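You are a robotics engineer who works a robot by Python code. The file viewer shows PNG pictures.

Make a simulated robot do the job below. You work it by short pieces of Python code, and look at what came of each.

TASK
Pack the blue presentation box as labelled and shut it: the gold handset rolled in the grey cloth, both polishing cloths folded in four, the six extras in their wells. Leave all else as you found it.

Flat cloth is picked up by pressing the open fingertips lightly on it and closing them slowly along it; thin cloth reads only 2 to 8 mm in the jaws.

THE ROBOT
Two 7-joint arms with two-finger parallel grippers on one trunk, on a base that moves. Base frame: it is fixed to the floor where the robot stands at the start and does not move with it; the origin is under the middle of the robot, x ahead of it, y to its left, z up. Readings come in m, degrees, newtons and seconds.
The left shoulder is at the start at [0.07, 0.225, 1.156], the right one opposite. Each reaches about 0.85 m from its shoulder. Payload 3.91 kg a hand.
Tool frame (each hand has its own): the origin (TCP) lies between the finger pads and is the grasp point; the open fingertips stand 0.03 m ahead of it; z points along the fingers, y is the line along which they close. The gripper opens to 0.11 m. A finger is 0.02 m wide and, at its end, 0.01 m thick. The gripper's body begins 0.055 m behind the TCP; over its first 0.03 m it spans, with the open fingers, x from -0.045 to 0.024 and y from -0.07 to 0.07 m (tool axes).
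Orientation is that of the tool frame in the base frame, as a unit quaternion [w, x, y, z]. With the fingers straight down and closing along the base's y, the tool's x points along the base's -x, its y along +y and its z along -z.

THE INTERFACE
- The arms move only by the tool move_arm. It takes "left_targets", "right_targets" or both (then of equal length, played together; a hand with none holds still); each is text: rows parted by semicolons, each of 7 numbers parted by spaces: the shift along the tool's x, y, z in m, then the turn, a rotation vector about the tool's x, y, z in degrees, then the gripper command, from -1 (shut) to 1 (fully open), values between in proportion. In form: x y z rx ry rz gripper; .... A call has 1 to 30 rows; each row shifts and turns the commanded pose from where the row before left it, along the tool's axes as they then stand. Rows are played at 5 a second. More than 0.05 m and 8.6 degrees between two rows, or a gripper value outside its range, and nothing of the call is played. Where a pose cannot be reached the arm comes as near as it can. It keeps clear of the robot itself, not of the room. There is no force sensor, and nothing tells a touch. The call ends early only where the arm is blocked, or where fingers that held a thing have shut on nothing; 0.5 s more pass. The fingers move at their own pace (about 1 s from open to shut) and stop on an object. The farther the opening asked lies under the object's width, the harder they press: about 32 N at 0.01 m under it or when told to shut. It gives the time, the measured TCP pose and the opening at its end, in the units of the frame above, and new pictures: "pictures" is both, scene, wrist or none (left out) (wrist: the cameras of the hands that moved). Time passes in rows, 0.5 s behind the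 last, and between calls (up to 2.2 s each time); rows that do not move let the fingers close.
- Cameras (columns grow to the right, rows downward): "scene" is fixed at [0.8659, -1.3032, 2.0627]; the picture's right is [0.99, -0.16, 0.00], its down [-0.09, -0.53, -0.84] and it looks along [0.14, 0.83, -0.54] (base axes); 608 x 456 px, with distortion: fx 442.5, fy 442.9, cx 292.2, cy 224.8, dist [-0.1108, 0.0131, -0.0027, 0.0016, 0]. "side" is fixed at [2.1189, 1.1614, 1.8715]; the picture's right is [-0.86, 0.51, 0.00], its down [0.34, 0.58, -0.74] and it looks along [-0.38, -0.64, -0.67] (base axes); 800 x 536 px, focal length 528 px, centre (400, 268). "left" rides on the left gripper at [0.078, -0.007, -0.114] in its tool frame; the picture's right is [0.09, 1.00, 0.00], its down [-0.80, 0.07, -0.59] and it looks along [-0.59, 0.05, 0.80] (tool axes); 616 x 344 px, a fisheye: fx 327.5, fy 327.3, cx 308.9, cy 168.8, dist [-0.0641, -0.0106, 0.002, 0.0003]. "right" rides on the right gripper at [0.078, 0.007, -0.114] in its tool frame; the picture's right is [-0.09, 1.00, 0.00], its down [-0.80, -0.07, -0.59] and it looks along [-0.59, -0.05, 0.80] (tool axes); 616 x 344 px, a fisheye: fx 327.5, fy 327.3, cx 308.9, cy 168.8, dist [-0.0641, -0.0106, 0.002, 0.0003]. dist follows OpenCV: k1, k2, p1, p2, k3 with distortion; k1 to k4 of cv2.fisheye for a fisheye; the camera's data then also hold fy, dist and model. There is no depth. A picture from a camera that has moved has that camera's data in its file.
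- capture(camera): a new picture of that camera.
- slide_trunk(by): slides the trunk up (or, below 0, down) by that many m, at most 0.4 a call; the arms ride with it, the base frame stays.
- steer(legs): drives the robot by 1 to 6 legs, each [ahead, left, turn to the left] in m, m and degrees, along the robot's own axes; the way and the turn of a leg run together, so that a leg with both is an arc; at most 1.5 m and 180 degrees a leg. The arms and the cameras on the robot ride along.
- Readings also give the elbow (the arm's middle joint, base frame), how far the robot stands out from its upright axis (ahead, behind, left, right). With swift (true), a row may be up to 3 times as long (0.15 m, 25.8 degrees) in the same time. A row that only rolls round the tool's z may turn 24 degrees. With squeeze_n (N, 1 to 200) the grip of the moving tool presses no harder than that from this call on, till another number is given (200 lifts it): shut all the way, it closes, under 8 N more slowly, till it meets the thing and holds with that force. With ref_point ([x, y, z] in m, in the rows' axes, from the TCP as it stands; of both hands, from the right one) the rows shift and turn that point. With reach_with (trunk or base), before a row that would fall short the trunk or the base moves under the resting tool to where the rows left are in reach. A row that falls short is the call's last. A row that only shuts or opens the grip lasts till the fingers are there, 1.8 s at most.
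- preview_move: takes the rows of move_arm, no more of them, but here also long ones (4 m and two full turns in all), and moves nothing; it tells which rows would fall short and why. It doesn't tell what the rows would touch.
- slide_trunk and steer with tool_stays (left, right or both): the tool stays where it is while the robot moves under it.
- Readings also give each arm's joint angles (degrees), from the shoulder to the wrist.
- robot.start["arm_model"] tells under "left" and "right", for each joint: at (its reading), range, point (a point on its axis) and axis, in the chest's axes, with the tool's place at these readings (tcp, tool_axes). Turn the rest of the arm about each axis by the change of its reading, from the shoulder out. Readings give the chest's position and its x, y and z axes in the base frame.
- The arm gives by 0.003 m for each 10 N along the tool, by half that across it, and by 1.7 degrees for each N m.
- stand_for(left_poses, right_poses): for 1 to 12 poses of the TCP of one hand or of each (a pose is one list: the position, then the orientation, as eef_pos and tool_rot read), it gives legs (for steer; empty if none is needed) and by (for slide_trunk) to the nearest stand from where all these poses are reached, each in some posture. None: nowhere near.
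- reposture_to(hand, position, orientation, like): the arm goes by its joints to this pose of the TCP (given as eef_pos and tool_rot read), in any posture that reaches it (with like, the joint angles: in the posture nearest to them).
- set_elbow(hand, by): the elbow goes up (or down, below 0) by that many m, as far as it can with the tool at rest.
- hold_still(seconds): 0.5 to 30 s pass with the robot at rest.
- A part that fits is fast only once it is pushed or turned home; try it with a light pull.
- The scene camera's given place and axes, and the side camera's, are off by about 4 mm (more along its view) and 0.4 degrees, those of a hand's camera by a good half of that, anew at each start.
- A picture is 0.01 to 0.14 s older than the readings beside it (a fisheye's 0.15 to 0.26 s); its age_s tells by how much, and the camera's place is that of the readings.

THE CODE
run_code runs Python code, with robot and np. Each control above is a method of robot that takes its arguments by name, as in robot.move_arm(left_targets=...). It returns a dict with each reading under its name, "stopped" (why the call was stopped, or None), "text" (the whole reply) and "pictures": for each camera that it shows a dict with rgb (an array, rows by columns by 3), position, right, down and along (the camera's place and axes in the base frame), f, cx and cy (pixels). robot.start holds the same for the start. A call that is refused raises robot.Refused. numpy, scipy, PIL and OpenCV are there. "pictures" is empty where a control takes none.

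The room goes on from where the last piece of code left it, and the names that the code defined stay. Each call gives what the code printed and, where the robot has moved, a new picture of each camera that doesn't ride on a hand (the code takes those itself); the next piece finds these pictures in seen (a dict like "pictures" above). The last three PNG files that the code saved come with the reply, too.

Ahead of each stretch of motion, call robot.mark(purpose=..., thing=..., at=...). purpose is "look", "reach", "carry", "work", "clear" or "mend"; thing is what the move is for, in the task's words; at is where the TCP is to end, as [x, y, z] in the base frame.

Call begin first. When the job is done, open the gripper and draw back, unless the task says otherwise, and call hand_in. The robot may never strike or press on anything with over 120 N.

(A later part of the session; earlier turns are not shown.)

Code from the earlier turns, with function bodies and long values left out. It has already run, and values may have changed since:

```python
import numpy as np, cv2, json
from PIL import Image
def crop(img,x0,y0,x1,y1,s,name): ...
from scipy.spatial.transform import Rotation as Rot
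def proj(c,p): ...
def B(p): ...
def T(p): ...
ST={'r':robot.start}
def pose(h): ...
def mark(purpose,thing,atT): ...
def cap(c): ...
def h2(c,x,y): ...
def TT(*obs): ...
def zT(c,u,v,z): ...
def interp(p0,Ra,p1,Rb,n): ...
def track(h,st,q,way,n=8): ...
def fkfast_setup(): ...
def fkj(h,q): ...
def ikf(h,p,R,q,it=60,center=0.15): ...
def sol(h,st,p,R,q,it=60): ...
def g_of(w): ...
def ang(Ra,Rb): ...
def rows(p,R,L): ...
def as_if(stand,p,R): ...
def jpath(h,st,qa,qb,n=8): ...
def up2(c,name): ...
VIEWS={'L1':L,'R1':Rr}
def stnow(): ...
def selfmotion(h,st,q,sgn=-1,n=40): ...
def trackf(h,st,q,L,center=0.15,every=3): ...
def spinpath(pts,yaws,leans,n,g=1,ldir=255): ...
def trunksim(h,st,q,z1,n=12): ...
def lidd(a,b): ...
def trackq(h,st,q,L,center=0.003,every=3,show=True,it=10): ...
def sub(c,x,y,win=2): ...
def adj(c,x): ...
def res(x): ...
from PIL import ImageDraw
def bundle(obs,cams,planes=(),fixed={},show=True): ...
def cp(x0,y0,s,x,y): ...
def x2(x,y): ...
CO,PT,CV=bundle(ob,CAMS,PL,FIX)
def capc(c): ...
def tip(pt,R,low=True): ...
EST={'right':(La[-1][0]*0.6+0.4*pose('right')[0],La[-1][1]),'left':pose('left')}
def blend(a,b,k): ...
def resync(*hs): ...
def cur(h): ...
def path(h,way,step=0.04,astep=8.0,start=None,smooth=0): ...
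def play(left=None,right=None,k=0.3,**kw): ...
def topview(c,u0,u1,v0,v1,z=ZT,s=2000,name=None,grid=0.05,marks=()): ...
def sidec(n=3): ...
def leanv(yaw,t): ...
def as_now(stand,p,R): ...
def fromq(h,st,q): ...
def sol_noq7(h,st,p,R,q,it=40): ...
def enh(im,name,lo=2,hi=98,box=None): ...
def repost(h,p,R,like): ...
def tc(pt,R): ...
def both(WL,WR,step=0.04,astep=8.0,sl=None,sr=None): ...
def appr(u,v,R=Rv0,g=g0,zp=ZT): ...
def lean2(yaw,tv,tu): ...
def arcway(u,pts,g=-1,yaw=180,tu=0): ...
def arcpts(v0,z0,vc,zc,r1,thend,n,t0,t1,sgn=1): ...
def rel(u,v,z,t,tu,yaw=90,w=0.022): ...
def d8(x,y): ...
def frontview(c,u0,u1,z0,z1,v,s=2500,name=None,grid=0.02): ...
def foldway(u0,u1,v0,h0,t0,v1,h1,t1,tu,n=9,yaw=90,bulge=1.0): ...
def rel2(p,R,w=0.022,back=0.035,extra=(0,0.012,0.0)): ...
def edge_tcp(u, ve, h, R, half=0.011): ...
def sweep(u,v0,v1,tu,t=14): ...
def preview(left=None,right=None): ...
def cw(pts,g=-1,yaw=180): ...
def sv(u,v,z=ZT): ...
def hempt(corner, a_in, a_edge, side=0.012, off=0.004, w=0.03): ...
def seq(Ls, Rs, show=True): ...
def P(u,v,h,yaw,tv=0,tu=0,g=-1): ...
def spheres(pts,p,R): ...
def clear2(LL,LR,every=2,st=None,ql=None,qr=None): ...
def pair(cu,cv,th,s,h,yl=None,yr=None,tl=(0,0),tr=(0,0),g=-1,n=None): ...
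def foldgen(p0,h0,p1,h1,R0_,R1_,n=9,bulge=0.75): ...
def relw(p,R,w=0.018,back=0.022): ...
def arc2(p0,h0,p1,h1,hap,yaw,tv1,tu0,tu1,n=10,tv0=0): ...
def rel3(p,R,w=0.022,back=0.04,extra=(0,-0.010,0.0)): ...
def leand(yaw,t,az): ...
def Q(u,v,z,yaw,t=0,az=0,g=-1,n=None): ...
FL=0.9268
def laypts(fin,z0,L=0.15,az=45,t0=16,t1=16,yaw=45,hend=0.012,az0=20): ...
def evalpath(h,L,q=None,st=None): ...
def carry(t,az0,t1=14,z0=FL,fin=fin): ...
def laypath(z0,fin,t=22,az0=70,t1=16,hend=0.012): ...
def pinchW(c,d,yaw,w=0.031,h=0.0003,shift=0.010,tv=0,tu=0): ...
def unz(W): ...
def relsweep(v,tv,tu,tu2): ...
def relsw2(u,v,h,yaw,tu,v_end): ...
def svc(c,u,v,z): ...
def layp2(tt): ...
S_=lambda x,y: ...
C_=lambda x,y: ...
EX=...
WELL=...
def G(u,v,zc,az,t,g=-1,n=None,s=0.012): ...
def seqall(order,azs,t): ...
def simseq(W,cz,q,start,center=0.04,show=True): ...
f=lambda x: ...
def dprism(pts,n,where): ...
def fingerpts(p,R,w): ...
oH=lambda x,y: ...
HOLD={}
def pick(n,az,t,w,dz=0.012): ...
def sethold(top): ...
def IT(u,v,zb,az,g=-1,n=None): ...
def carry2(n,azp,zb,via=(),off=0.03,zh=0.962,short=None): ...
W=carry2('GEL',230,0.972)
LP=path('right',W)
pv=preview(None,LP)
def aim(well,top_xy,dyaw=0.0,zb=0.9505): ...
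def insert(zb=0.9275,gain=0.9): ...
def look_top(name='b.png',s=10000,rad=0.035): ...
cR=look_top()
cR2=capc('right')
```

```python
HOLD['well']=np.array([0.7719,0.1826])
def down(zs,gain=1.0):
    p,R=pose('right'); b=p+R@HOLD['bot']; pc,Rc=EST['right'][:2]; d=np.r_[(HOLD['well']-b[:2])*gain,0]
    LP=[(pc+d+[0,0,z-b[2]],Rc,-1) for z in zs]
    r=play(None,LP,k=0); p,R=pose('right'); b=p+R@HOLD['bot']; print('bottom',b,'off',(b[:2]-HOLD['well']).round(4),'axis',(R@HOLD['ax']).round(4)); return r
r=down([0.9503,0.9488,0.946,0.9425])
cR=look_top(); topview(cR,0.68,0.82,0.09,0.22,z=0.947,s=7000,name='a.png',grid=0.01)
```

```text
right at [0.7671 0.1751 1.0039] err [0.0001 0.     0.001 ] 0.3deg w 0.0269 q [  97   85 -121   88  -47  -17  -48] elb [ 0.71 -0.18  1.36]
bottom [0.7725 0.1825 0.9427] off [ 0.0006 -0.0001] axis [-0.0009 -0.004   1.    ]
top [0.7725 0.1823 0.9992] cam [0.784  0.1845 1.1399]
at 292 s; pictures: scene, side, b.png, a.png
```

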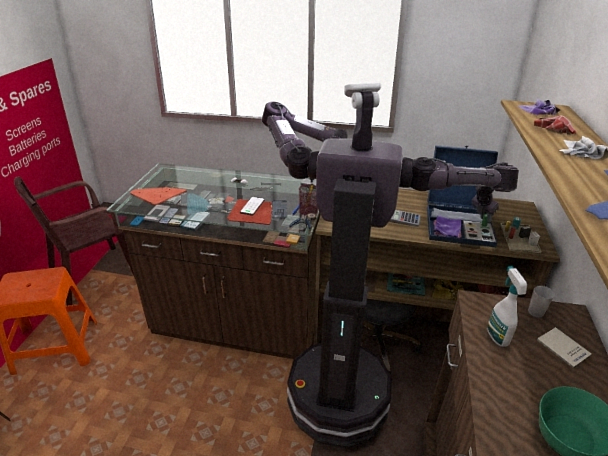

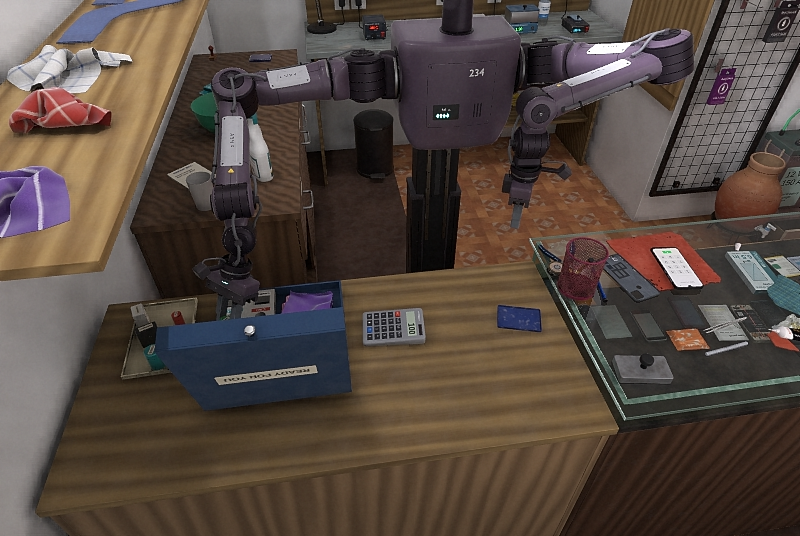

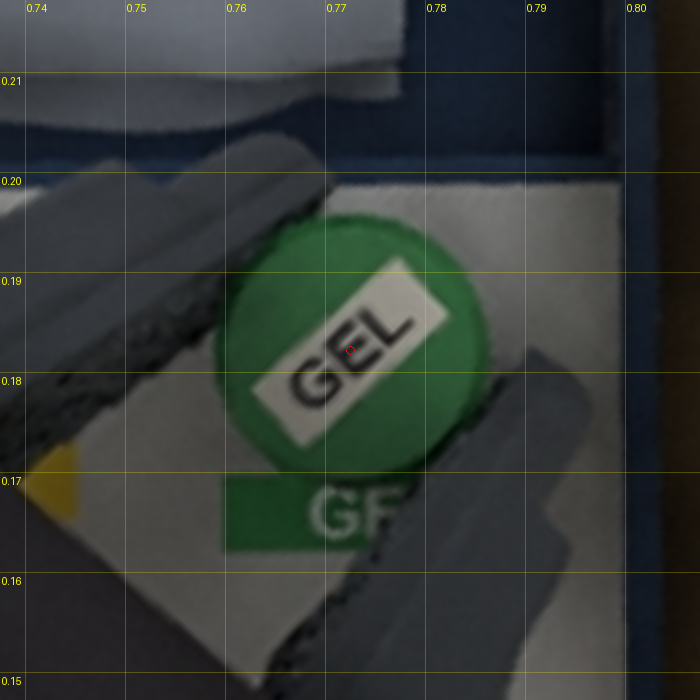

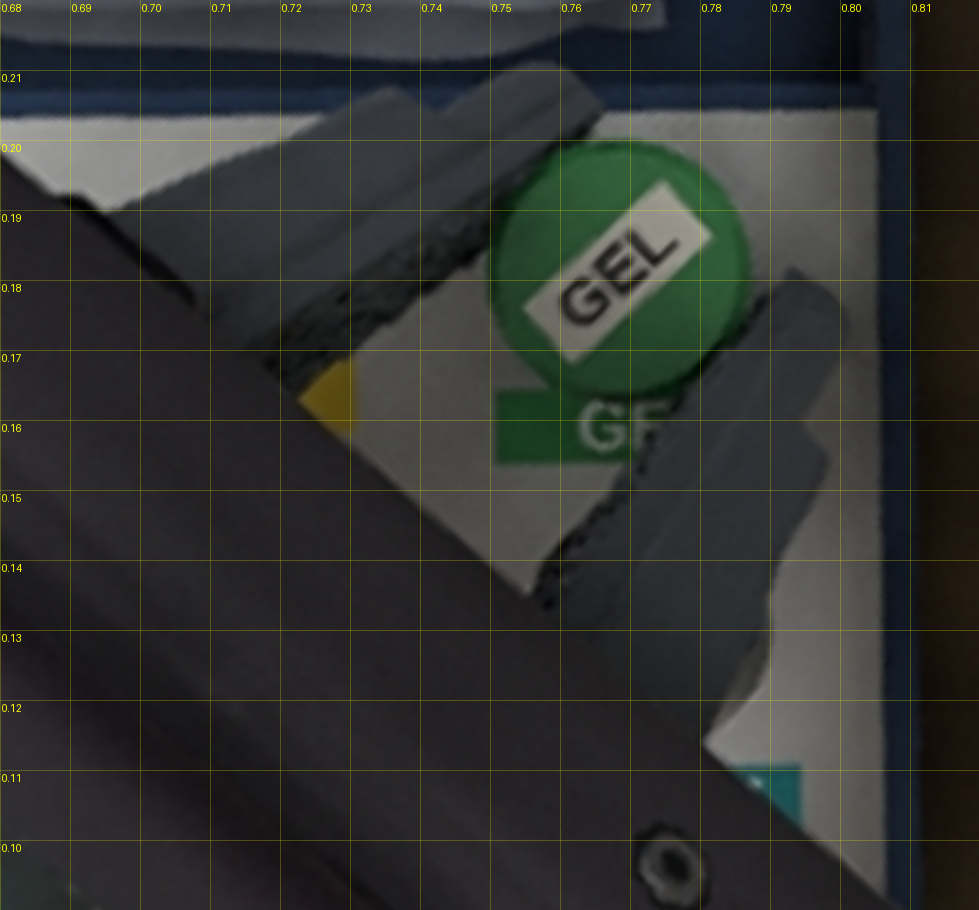

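```python
p,R=pose('right'); b=p+R@HOLD['bot']; HOLD['well']=b[:2]+[0,-0.0005]
r=down([0.936,0.930,0.9272])
cR=look_top(); crop(capc('scene')['rgb'],440,190,550,260,8,'a.png')
```

```text
right at [0.7671 0.1742 0.9881] err [ 0.     -0.0005  0.0008] 0.3deg w 0.0269 q [  95   84 -122   87  -44  -16  -48] elb [ 0.71 -0.17  1.36]
bottom [0.7725 0.1815 0.9269] off [-0.     -0.0005] axis [-0.0009 -0.004   1.    ]
top [0.7724 0.1813 0.9834] cam [0.784  0.1834 1.1241]
at 293 s; pictures: scene, side, b.png, a.png
```

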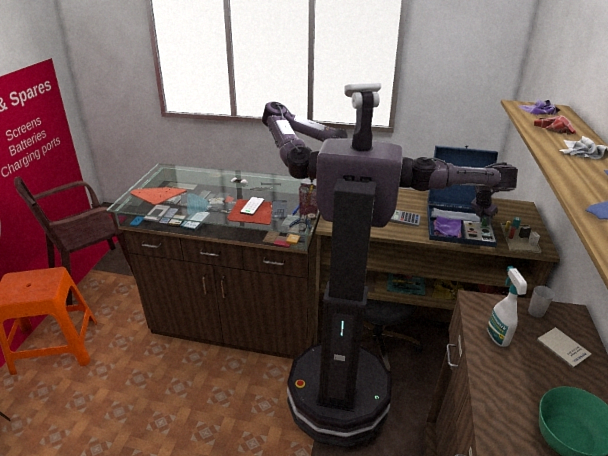

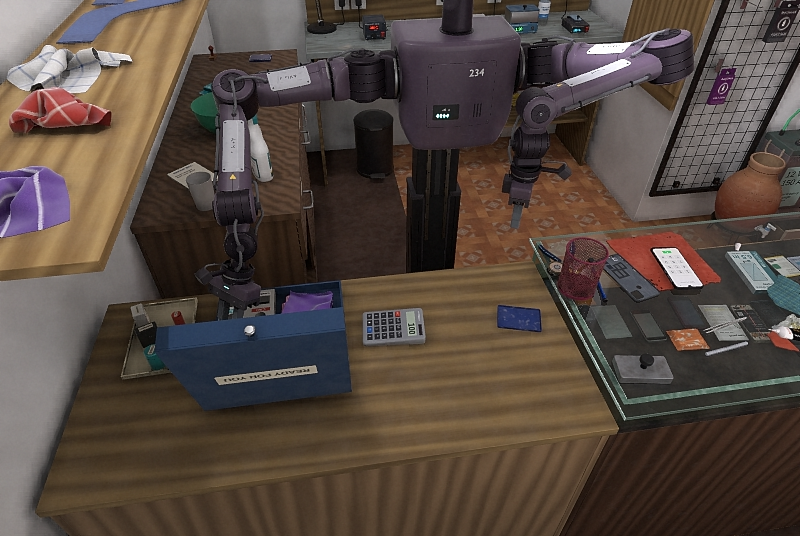

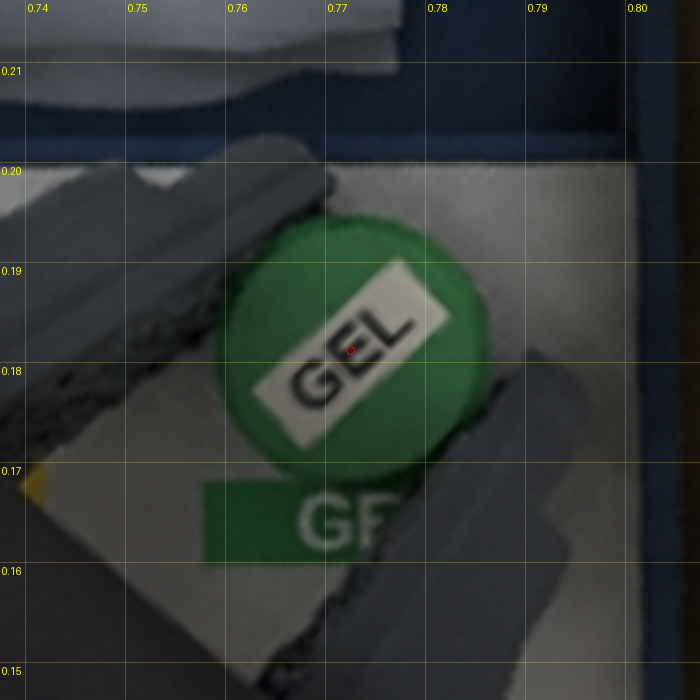

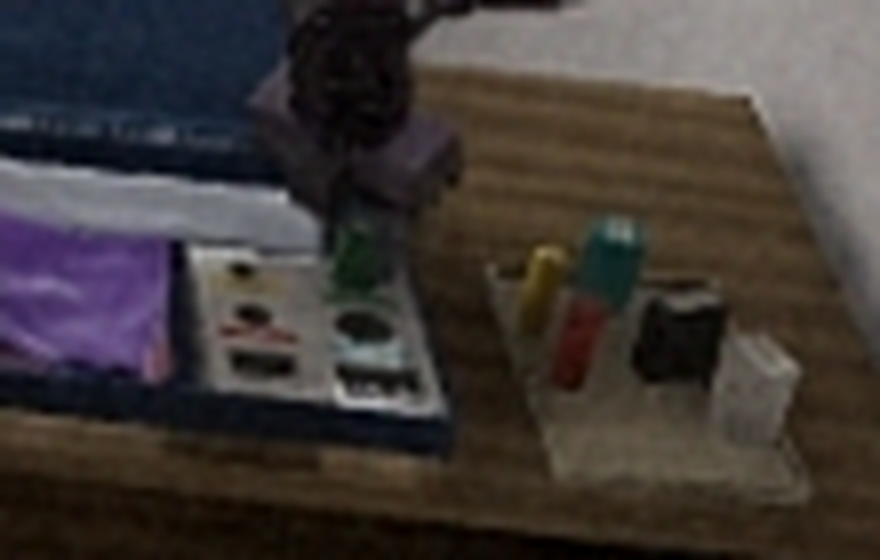

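```python
def letgo_next(wrel,n2,az2,t2,w2,via=()):
    pc,Rc=EST['right'][:2]; g1=g_of(wrel+0.009); e=EX[n2]; go=g_of(w2+0.015)
    W0=[(pc+[0,0,0.0003],Rc,g1,2),(pc+[0,0,0.012],Rc,g1,1),(pc+[0,0,0.04],Rc,g1,1)]
    hv=G(e[0],e[1],e[2]-0.012+0.045,az2,t2,go)
    mid=blend((pc+[0,0,0.05],Rc),hv[:2],0.15); W1=[(mid[0],mid[1],go)]+list(via)+[hv]
    L0=path('right',W0); L1=path('right',W1,start=L0[-1])
    print(evalpath('right',L0+L1)[:4]); pv=preview(None,L0+L1)
    if 'every row' not in pv['text']: return None
    mark('reach',n2+' (extra)',tuple(hv[0]))
    return play(None,L0+L1,k=0.3)
def look_item(n,name='a.png',rad=0.04,s=10000):
    c=capc('right'); e=EX[n]; topview(c,e[0]-rad,e[0]+rad,e[1]-rad,e[1]+rad,z=e[2],s=s,name=name,grid=0.01,marks=[e]); return c
r=letgo_next(0.027,'CAR',228,26,0.0215)
cR=look_item('CAR'); up2(cR,'c.png')
```

```text
(np.float64(2.482534153247273e-16), array([  85.,   82., -119.,   74.,  -53.,  -17.,  -65.]), array([  92.,   91., -104.,   88.,  -44.,   -6.,  -48.]), np.float64(0.09939332278152267))
every row is in reach
right at [0.8859 0.1244 1.0334] err [-0.0006 -0.0003  0.0012] 0.3deg w 0.0363 q [  96   93 -114   75  -49   -7  -66] elb [ 0.71 -0.22  1.36]
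at 295 s; pictures: scene, side, a.png, c.png
```

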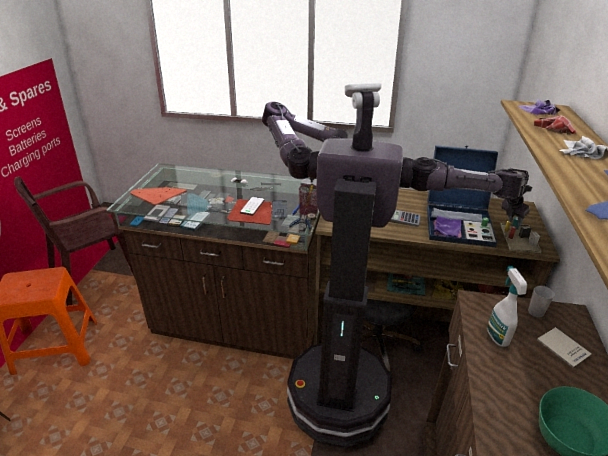

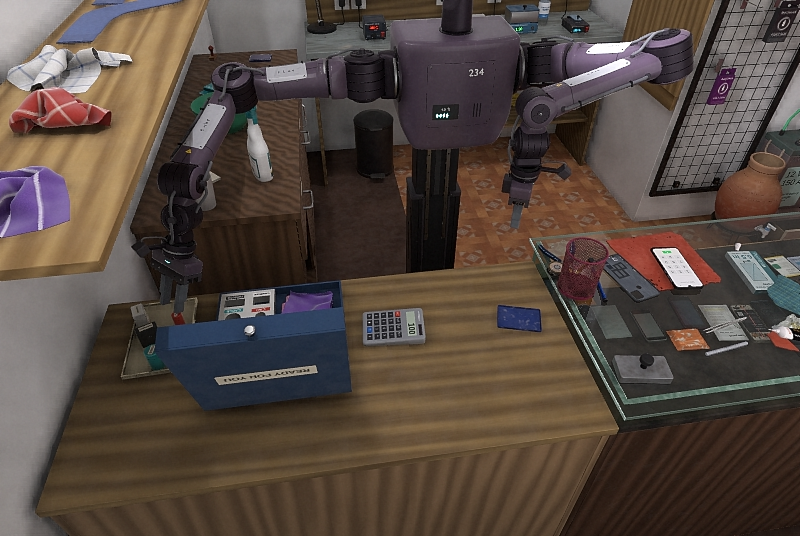

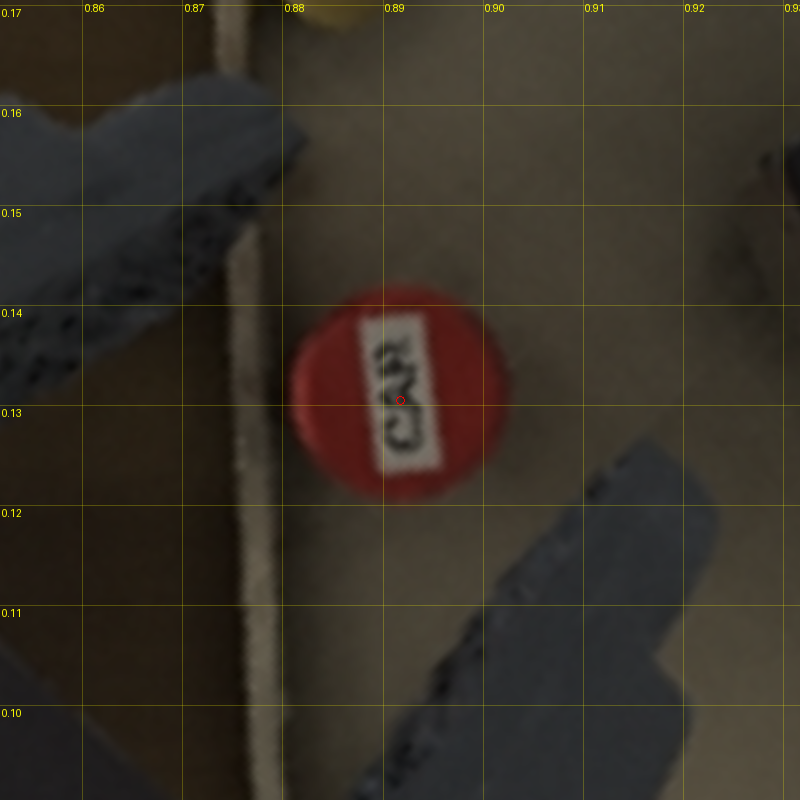

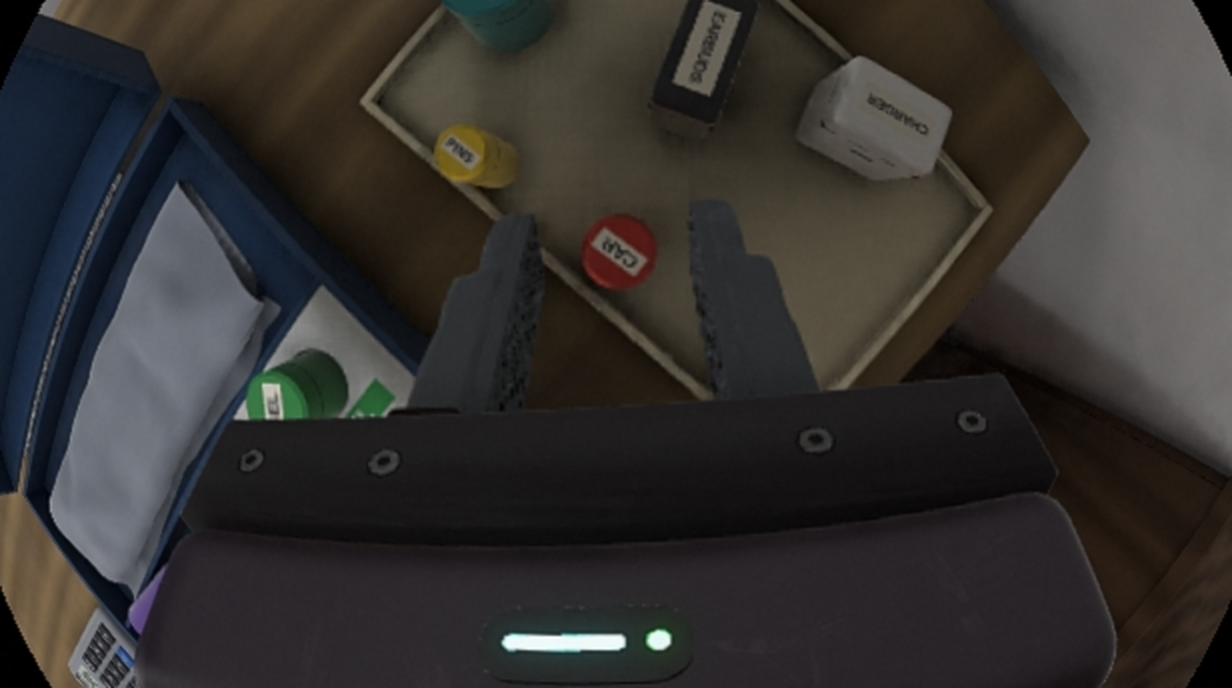

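```python
EX['CAR']=(0.8917,0.1311,0.983)
r=pick('CAR',228,26,0.0215)
cR=look_item('CAR',rad=0.03)
topview(CV['R3'],0.67,0.82,0.03,0.215,z=0.947,s=6000,name='b.png',grid=0.01)
topview(VIEWS['box_after_purple'],0.67,0.82,0.03,0.215,z=0.947,s=6000,name='c.png',grid=0.01)
```

```text
every row is in reach
right at [0.8861 0.1248 0.9879] err [-0.0003 -0.0005  0.0007] 0.3deg w 0.0211 q [  90   89 -118   72  -39   -4  -62] elb [ 0.71 -0.2   1.36]
at 297 s; pictures: scene, side, a.png, b.png, c.png
```

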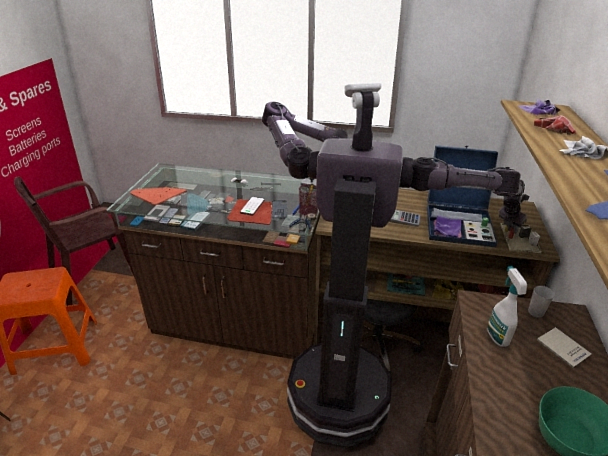

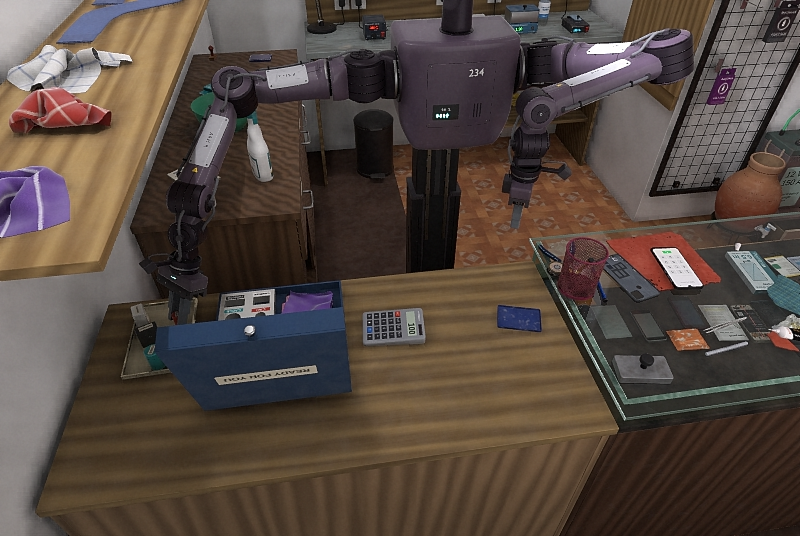

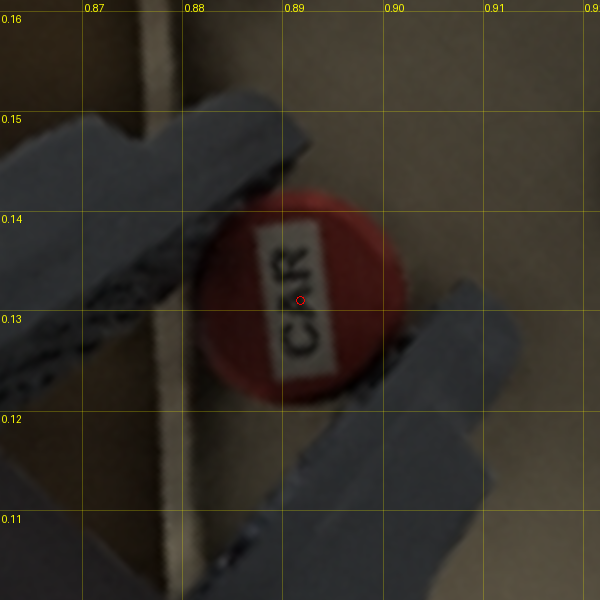

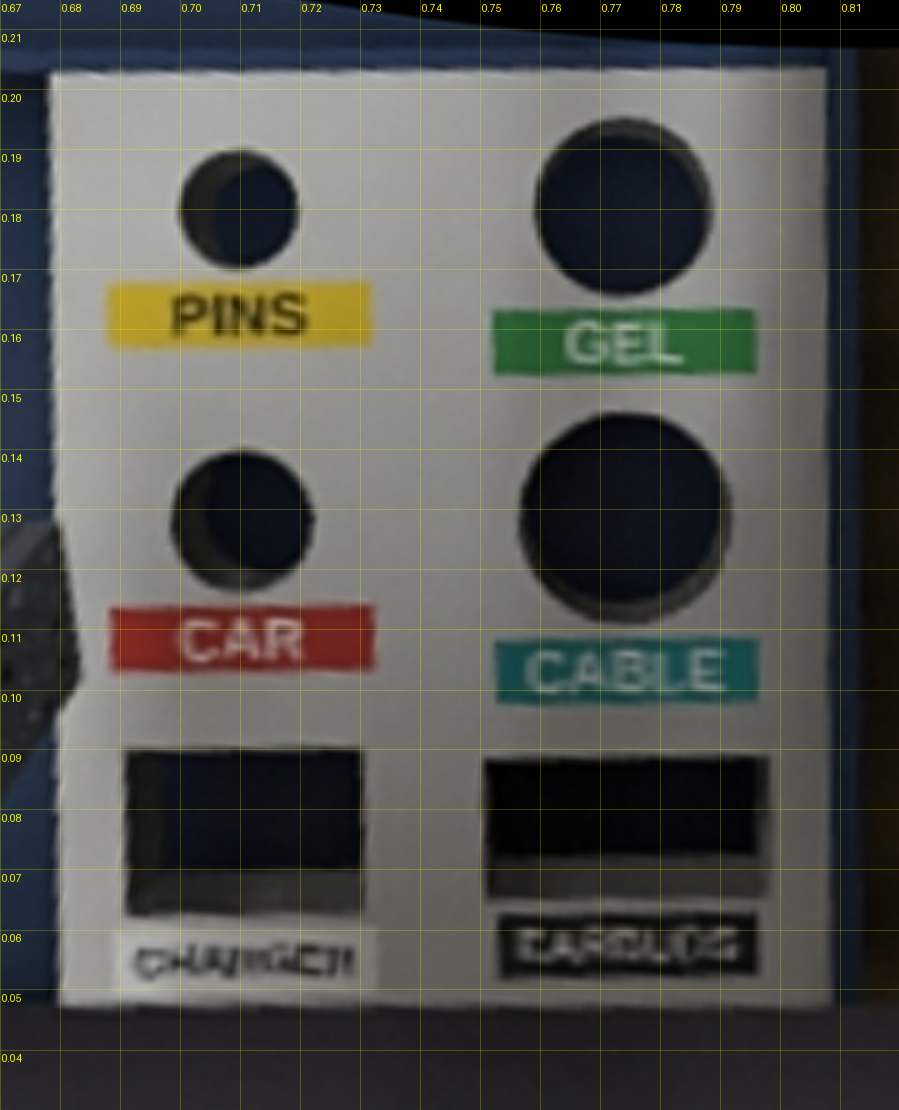

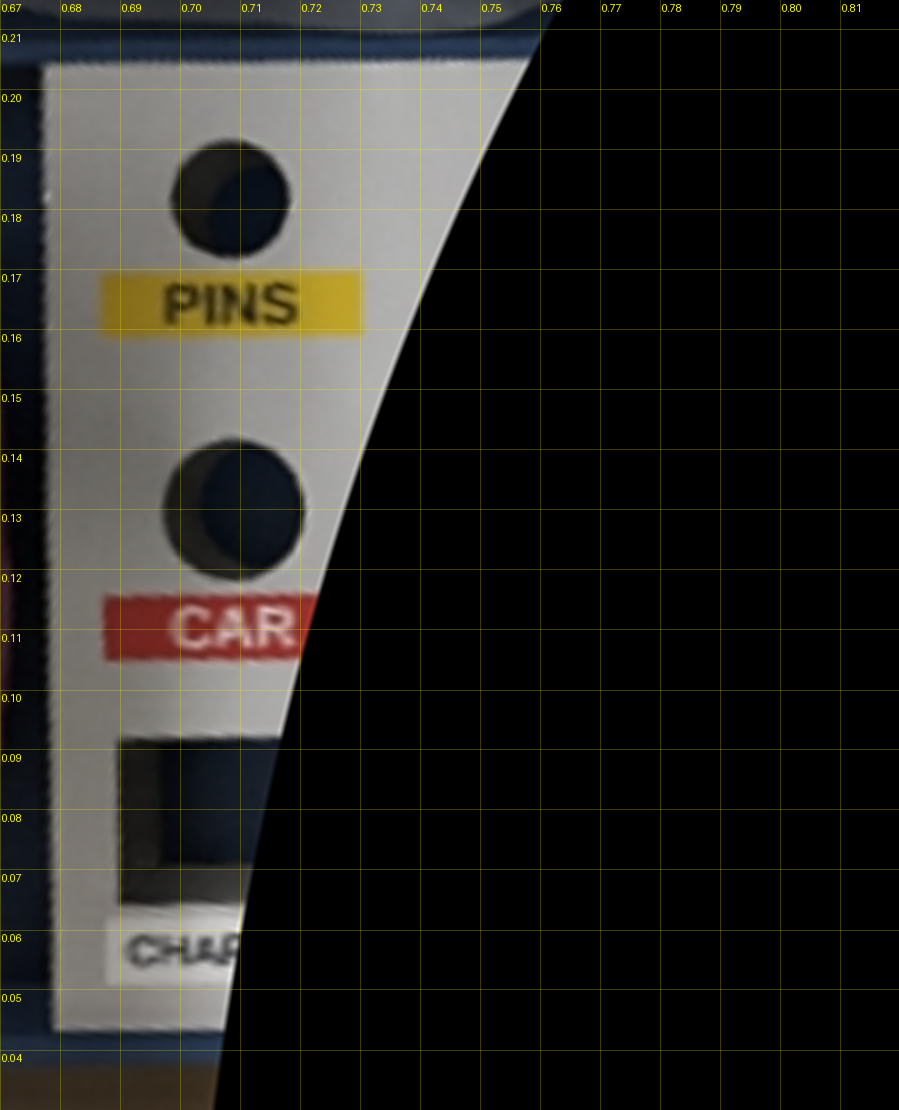

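```python
MAP={'PINS':(0.70983,0.18017),'GEL':(0.77383,0.1805),'CAR':(0.7105,0.12817),'CABLE':(0.77425,0.12867),'CHARGER':(0.71083,0.07633),'EARBUDS':(0.7745,0.077)}
MSZ={'PINS':0.0101,'GEL':0.015,'CAR':0.012,'CABLE':0.01775,'CHARGER':(0.020,0.01385),'EARBUDS':(0.02365,0.01185)}
LAB=[(107,283,372,347),(493,310,757,375),(110,606,375,671),(496,640,759,704),(498,914,760,977)]
OFF=np.array([-0.0016,0.0014]); PLACED=['GEL']
U0,U1,V0,V1,SS=0.66,0.83,0.03,0.22,6000
def outline(n):
    c=np.array(MAP[n]); s=MSZ[n]
    if np.isscalar(s): a=np.linspace(0,2*np.pi,48); return c+s*np.c_[np.cos(a),np.sin(a)]
    return c+np.array([[-1,-1],[1,-1],[1,1],[-1,1],[-1,-1]])*s@np.array([[1,0.009],[-0.009,1]])
def matchblock(c,name='a.png',wgrip=0.03):
    im=topview(c,U0,U1,V0,V1,z=0.947,s=SS); ref=topview(CV['R3'],U0,U1,V0,V1,z=0.947,s=SS)
    m=np.full(c['rgb'].shape[:2],255,np.uint8); m[183:]=0; m[:3]=0; m[:,:3]=0; m[:,-3:]=0
    p,R=pose('right'); w=ST['r']['right_width']
    for sg in(-1,1):
        X=np.array([p+R@[x,sg*y,z] for z,th in((0.031,0.0125),(0.009,0.0125),(0.009,0.018),(-0.05,0.021)) for x in(-0.013,0.013) for y in(w/2-0.001,w/2+th)])
        cv2.fillConvexPoly(m,cv2.convexHull(proj(c,B(X)).round().astype(np.int32)),0)
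    def prism(xy,z0,z1,n):
        o=outline(n)-MAP[n]+xy; X=np.r_[np.c_[o,np.full(len(o),z0)],np.c_[o,np.full(len(o),z1)]]
        cv2.fillConvexPoly(m,cv2.convexHull(proj(c,B(X)).round().astype(np.int32)),0)
    for n in PLACED: prism(np.array(MAP[n])+OFF,0.947,EX[n][2]+0.005,n)
    if HOLD.get('n'): tp=p+R@HOLD['top']; prism(tp[:2],tp[2]-HOLD['H'],tp[2],HOLD['n'])
    m=cv2.erode(m,np.ones((5,5),np.uint8)); cm=dict(c); cm['rgb']=np.dstack([m]*3); M=topview(cm,U0,U1,V0,V1,z=0.947,s=SS)[...,0]>250
    px=lambda q:((q[...,0]-U0)*SS,(V1-q[...,1])*SS)
    Mr=np.zeros(M.shape,np.uint8); cv2.rectangle(Mr,(int((0.685-U0)*SS),int((V1-0.2065)*SS)),(int((0.8105-U0)*SS),int((V1-0.05)*SS)),1,-1)
    cv2.rectangle(Mr,(int((0.6755-U0)*SS),int((V1-0.2065)*SS)),(int((0.69-U0)*SS),int((V1-0.135)*SS)),1,-1)
    for n in MAP:
        o=(outline(n)-MAP[n]); o=o*(1-0.0018/np.abs(o).max(0))+MAP[n]; cv2.fillPoly(Mr,[np.c_[px(o)].round().astype(np.int32)],0)
    def gr(a):
        g=cv2.GaussianBlur(np.log(a.astype(np.float32).mean(2)+12),(0,0),2.5); return cv2.Sobel(g,cv2.CV_32F,1,0),cv2.Sobel(g,cv2.CV_32F,0,1)
    a=[x*M for x in gr(im)]; b=[x*Mr for x in gr(ref)]; K=40
    cc=sum(cv2.matchTemplate(cv2.copyMakeBorder(x.astype(np.float32),K,K,K,K,cv2.BORDER_CONSTANT,value=0),y.astype(np.float32),cv2.TM_CCORR) for x,y in zip(a,b))
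    iy,ix=np.unravel_index(cc.argmax(),cc.shape); off=np.array([(ix-K)/SS,-(iy-K)/SS])
    I=Image.fromarray(np.clip(im*np.where(M,1.35,0.9)[...,None],0,255).astype(np.uint8)); d=ImageDraw.Draw(I)
    for n in MAP: d.line([tuple(x) for x in np.c_[px(outline(n)+off)]],fill='yellow')
    for x0,y0,x1,y1 in LAB+[(50,72,826,1040)]:
        q=np.array([[0.67+x0/6000,0.215-y0/6000],[0.67+x1/6000,0.215-y1/6000]])+off; X,Y=px(q); d.rectangle([X[0],Y[0],X[1],Y[1]],outline='cyan')
    I.save(name); print('block offset',off.round(4)); return off
def carry3(n,azp,zb,via=(),f1=0.8):
    e=EX[n]; w=np.array(MAP[n])+OFF; a0=HOLD['az']; d=w-np.array(e[:2]); e2=np.array(e[:2])
    W=[IT(*e2,0.9235+0.012,a0,n=1),IT(*(e2+d*0.015),zb-0.012,a0),IT(*(e2+d*0.17),zb,a0+(azp-a0)*0.2)]
    W+=list(via) if via else [IT(*(e2+d*f1),zb-0.002,a0+(azp-a0)*0.9)]
    W+=[IT(*w,0.962,azp),IT(*w,0.9512,azp,n=2)]
    return W
sethold((0.8913,0.1312,0.983))
W=carry3('CAR',235,0.97)
LP=path('right',W); print(len(LP)); 
simseq(W,1.365,ST['r']['right_joint angles'],cur('right'),center=0.01)
def pathclear(LP,skip):
    out=[]
    for p,R,g in LP:
        tp=p+R@HOLD['top']; o=outline(skip)-MAP[skip]; o=o*(1-0.001/np.abs(o).max(0))
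        ya=np.arctan2(R[1,1],R[0,1])-np.radians(HOLD.get('azw',0)); 
        if not np.isscalar(MSZ[skip]): o=np.concatenate([np.linspace(o[i],o[i+1],6) for i in range(4)])@np.array([[np.cos(ya),np.sin(ya)],[-np.sin(ya),np.cos(ya)]])
        pts=np.r_[fingerpts(p,R,ST['r']['right_width']),np.c_[o+tp[:2],np.full(len(o),tp[2]-HOLD['H'])],np.c_[o+tp[:2],np.full(len(o),tp[2]-HOLD['H']/2)]]
        out.append(min((dprism(pts,m,'well' if m in PLACED else 'tray'),m) for m in EX if m!=skip))
    print([(round(float(a),3),b) for a,b in out])
pathclear(LP,'CAR')
print(matchblock(VIEWS['gel_well']) if False else '')
```

```text
9
[0.89 0.12 1.  ] e 0.000 [  90.   89. -117.   71.  -42.   -4.  -62.] [ 0.71 -0.2   1.36] el 0.115 fa 0.115
[0.88 0.12 1.02] e 0.000 [  93.   91. -114.   74.  -46.   -6.  -64.] [ 0.71 -0.21  1.36] el 0.114 fa 0.114
[0.86 0.12 1.03] e 0.000 [  94.   94. -112.   81.  -50.  -10.  -63.] [ 0.71 -0.23  1.36] el 0.114 fa 0.114
[0.74 0.12 1.03] e 0.000 [  93.   97. -110.  102.  -52.  -20.  -54.] [ 0.71 -0.24  1.36] el 0.114 fa 0.114
[0.7  0.12 1.03] e 0.000 [  92.   96. -111.  107.  -53.  -24.  -49.] [ 0.71 -0.24  1.36] el 0.114 fa 0.114
[0.7  0.12 1.02] e 0.000 [  90.   95. -111.  107.  -50.  -24.  -49.] [ 0.71 -0.23  1.36] el 0.114 fa 0.114
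worst [0.    0.114]
[(0.022, 'PINS'), (0.03, 'PINS'), (0.039, 'PINS'), (0.043, 'GEL'), (0.029, 'GEL'), (0.033, 'GEL'), (0.054, 'GEL'), (0.053, 'GEL'), (0.051, 'GEL')]
at 297 s; pictures: none, as the robot has not moved
```

```python
def over(n,LP,azp):
    pv=preview(None,LP)
    if 'every row' not in pv['text']: return None
    mark('carry',n+' (extra)',tuple(IT(*(np.array(MAP[n])+OFF),FL,azp)[0]))
    r=play(None,LP,k=0.3); c=look_top(rad=0.03); off=matchblock(c); VIEWS[n+'_over']=c
    p,R=pose('right'); bot=p+R@HOLD['top']-HOLD['H']*(R@HOLD['ax']); HOLD['bot']=R.T@(bot-p); HOLD['well']=np.array(MAP[n])+off
    print('bottom',bot,'well',HOLD['well'],'miss',(bot[:2]-HOLD['well']).round(4),'axis',(R@HOLD['ax']).round(4)); return c
cR=over('CAR',LP,235)
```

```text
every row is in reach
right at [0.7043 0.1226 1.0154] err [-0.0002 -0.     -0.0002] 0.2deg w 0.0211 q [  96   96 -117  108  -51  -25  -49] elb [ 0.71 -0.24  1.35]
top [0.7087 0.1295 1.0105] cam [0.7205 0.1331 1.1515]
block offset [-0.0028  0.0005]
bottom [0.7086 0.1294 0.951 ] well [0.7077 0.1287] miss [0.0009 0.0007] axis [0.003  0.0019 1.    ]
at 300 s; pictures: scene, side, b.png, a.png
```

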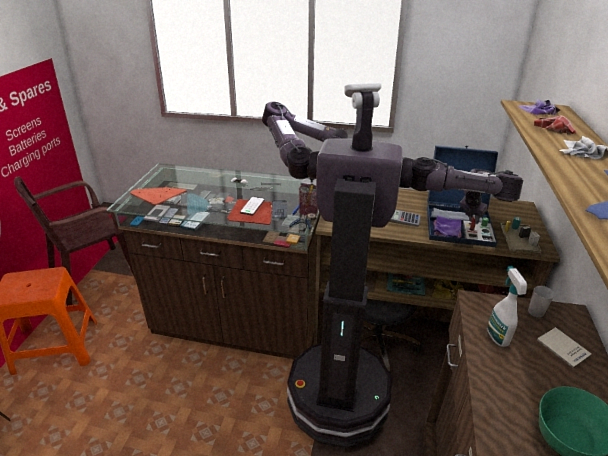

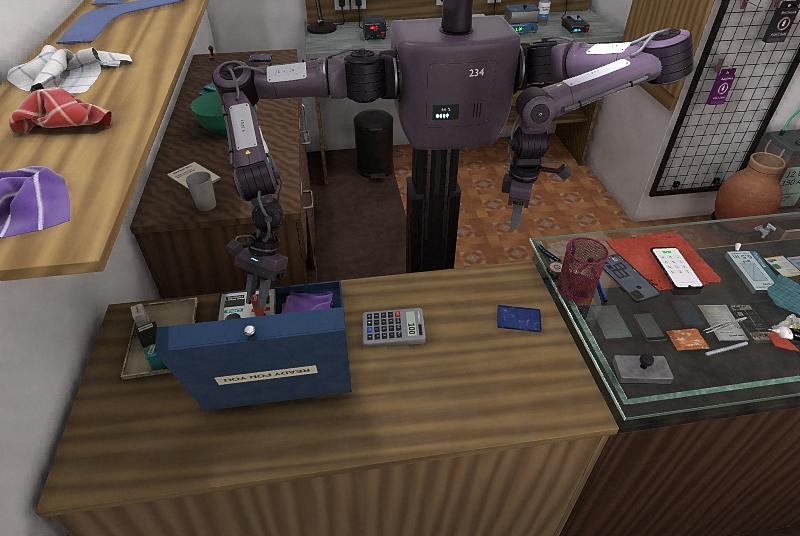

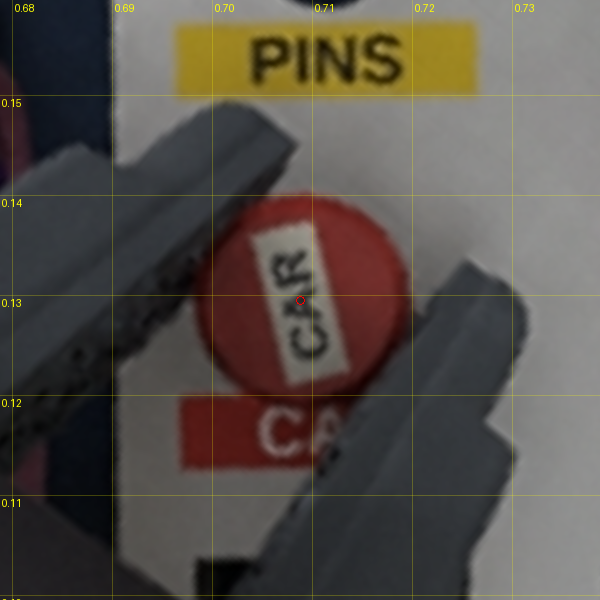

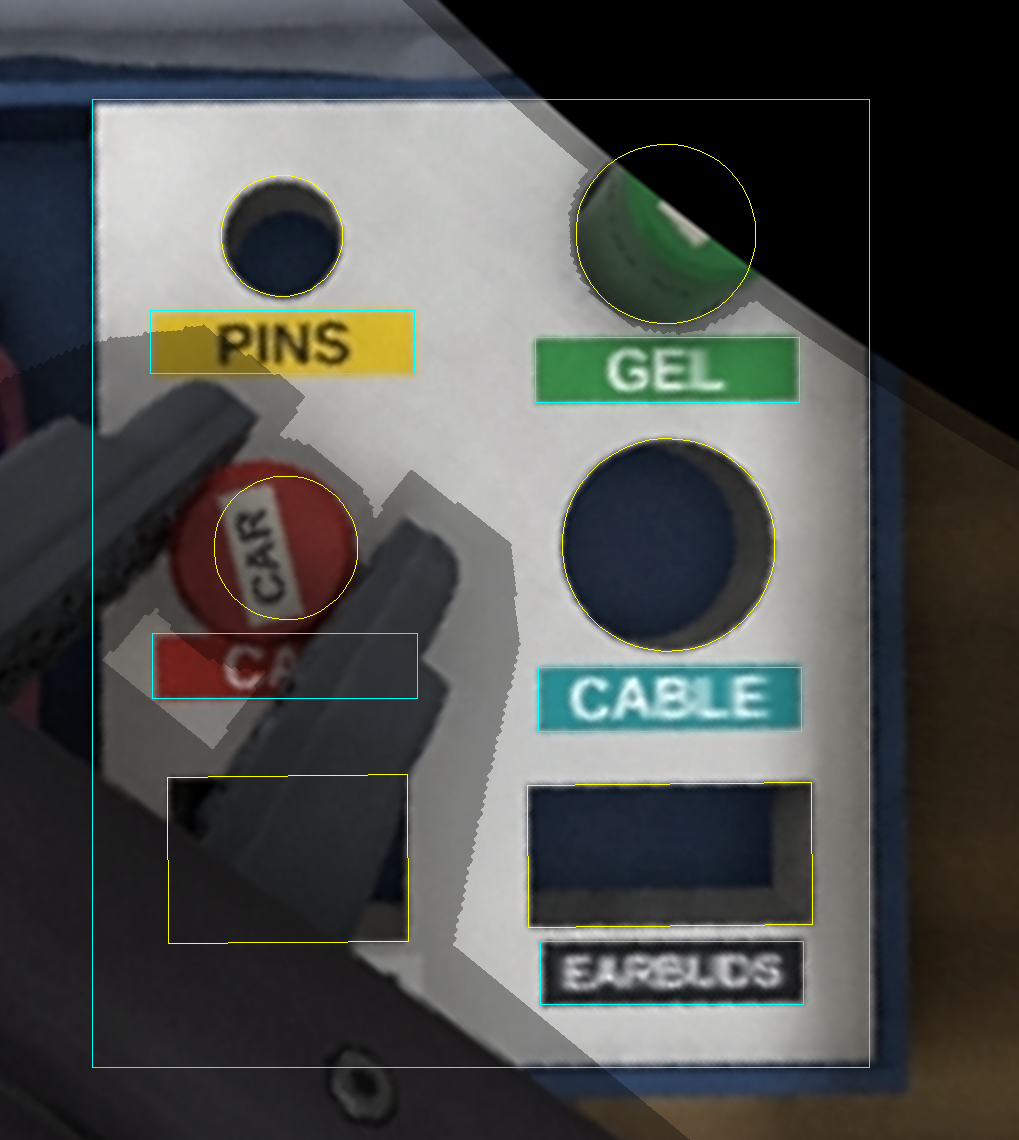

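```python
HOLD['well']=np.array([0.7079,0.1286])
r=down([0.9497,0.9478,0.9445,0.938,0.931,0.9275])
cR=look_top(rad=0.03); off=matchblock(cR)
```

```text
right at [0.7036 0.122  0.9925] err [-0.0002  0.0003  0.0004] 0.1deg w 0.0211 q [  93   94 -119  106  -46  -25  -50] elb [ 0.71 -0.23  1.35]
bottom [0.7078 0.1289 0.9281] off [-0.0001  0.0003] axis [0.003  0.0019 1.    ]
top [0.708  0.129  0.9876] cam [0.7196 0.1326 1.1285]
block offset [-0.0023  0.001 ]
at 301 s; pictures: scene, side, b.png, a.png
```

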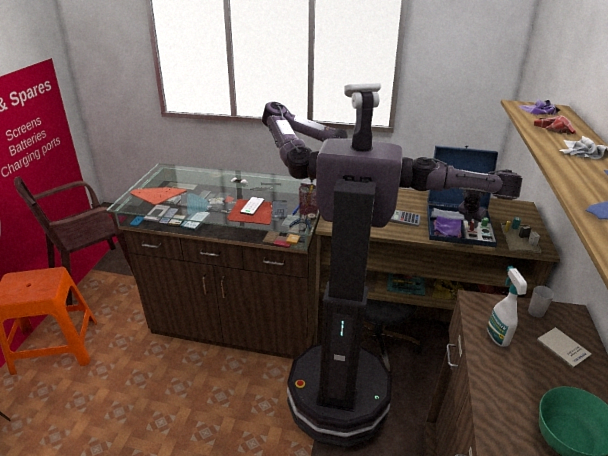

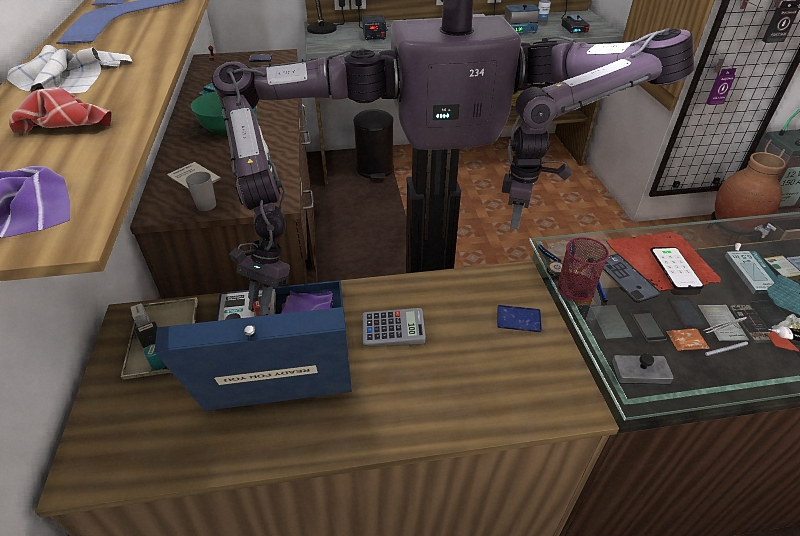

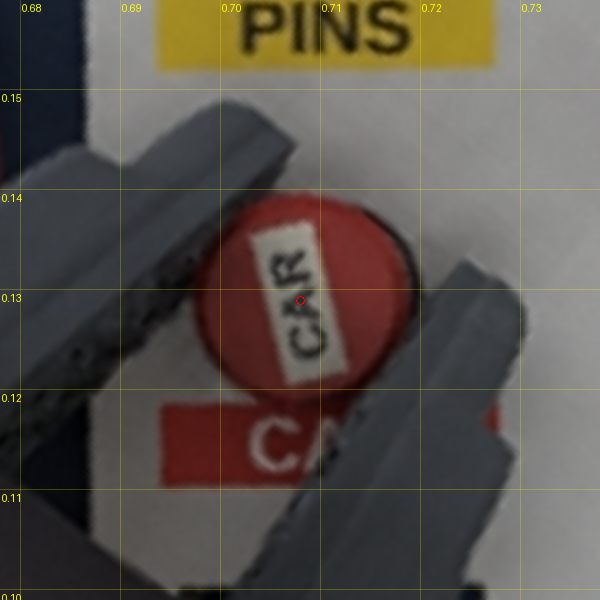

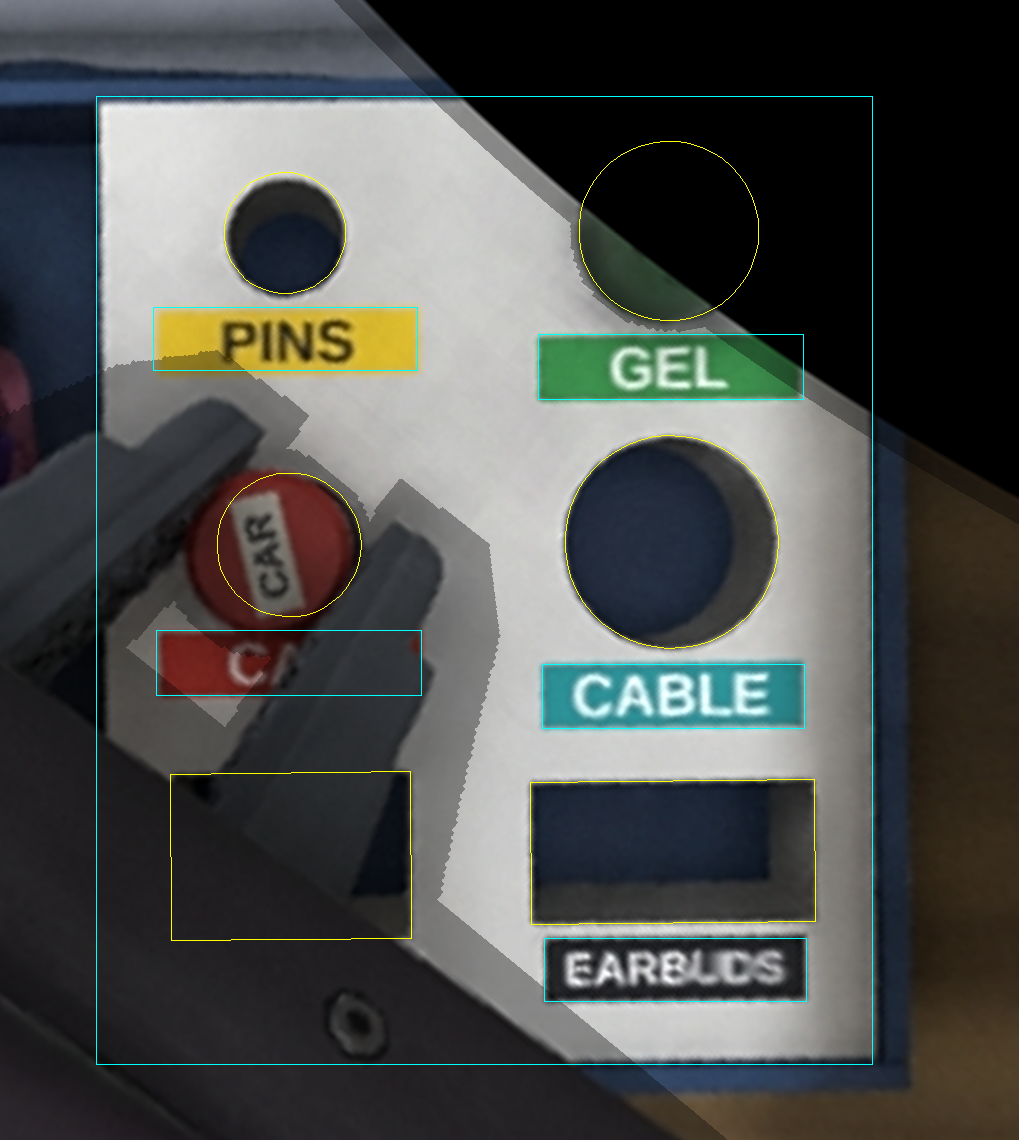

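```python
PLACED.append('CAR'); OFF=np.array([-0.0022,0.0009])
for n in MAP: WELL[n]=tuple(np.array(MAP[n])+OFF)
r=letgo_next(0.0215,'PINS',230,26,0.0175)
cR=look_item('PINS'); up2(cR,'c.png')
```

```text
(np.float64(3.3306690738754696e-16), array([  82.,   81., -117.,   64.,  -54.,  -25.,  -65.]), array([  91.,   96., -102.,  108.,  -45.,   -4.,  -48.]), np.float64(0.10001446494136297))
every row is in reach
right at [0.8763 0.1814 1.0274] err [ 0.0006  0.001  -0.0008] 0.2deg w 0.0331 q [  97   82 -120   67  -46   -3  -62] elb [ 0.7  -0.16  1.36]
at 304 s; pictures: scene, side, a.png, c.png
```

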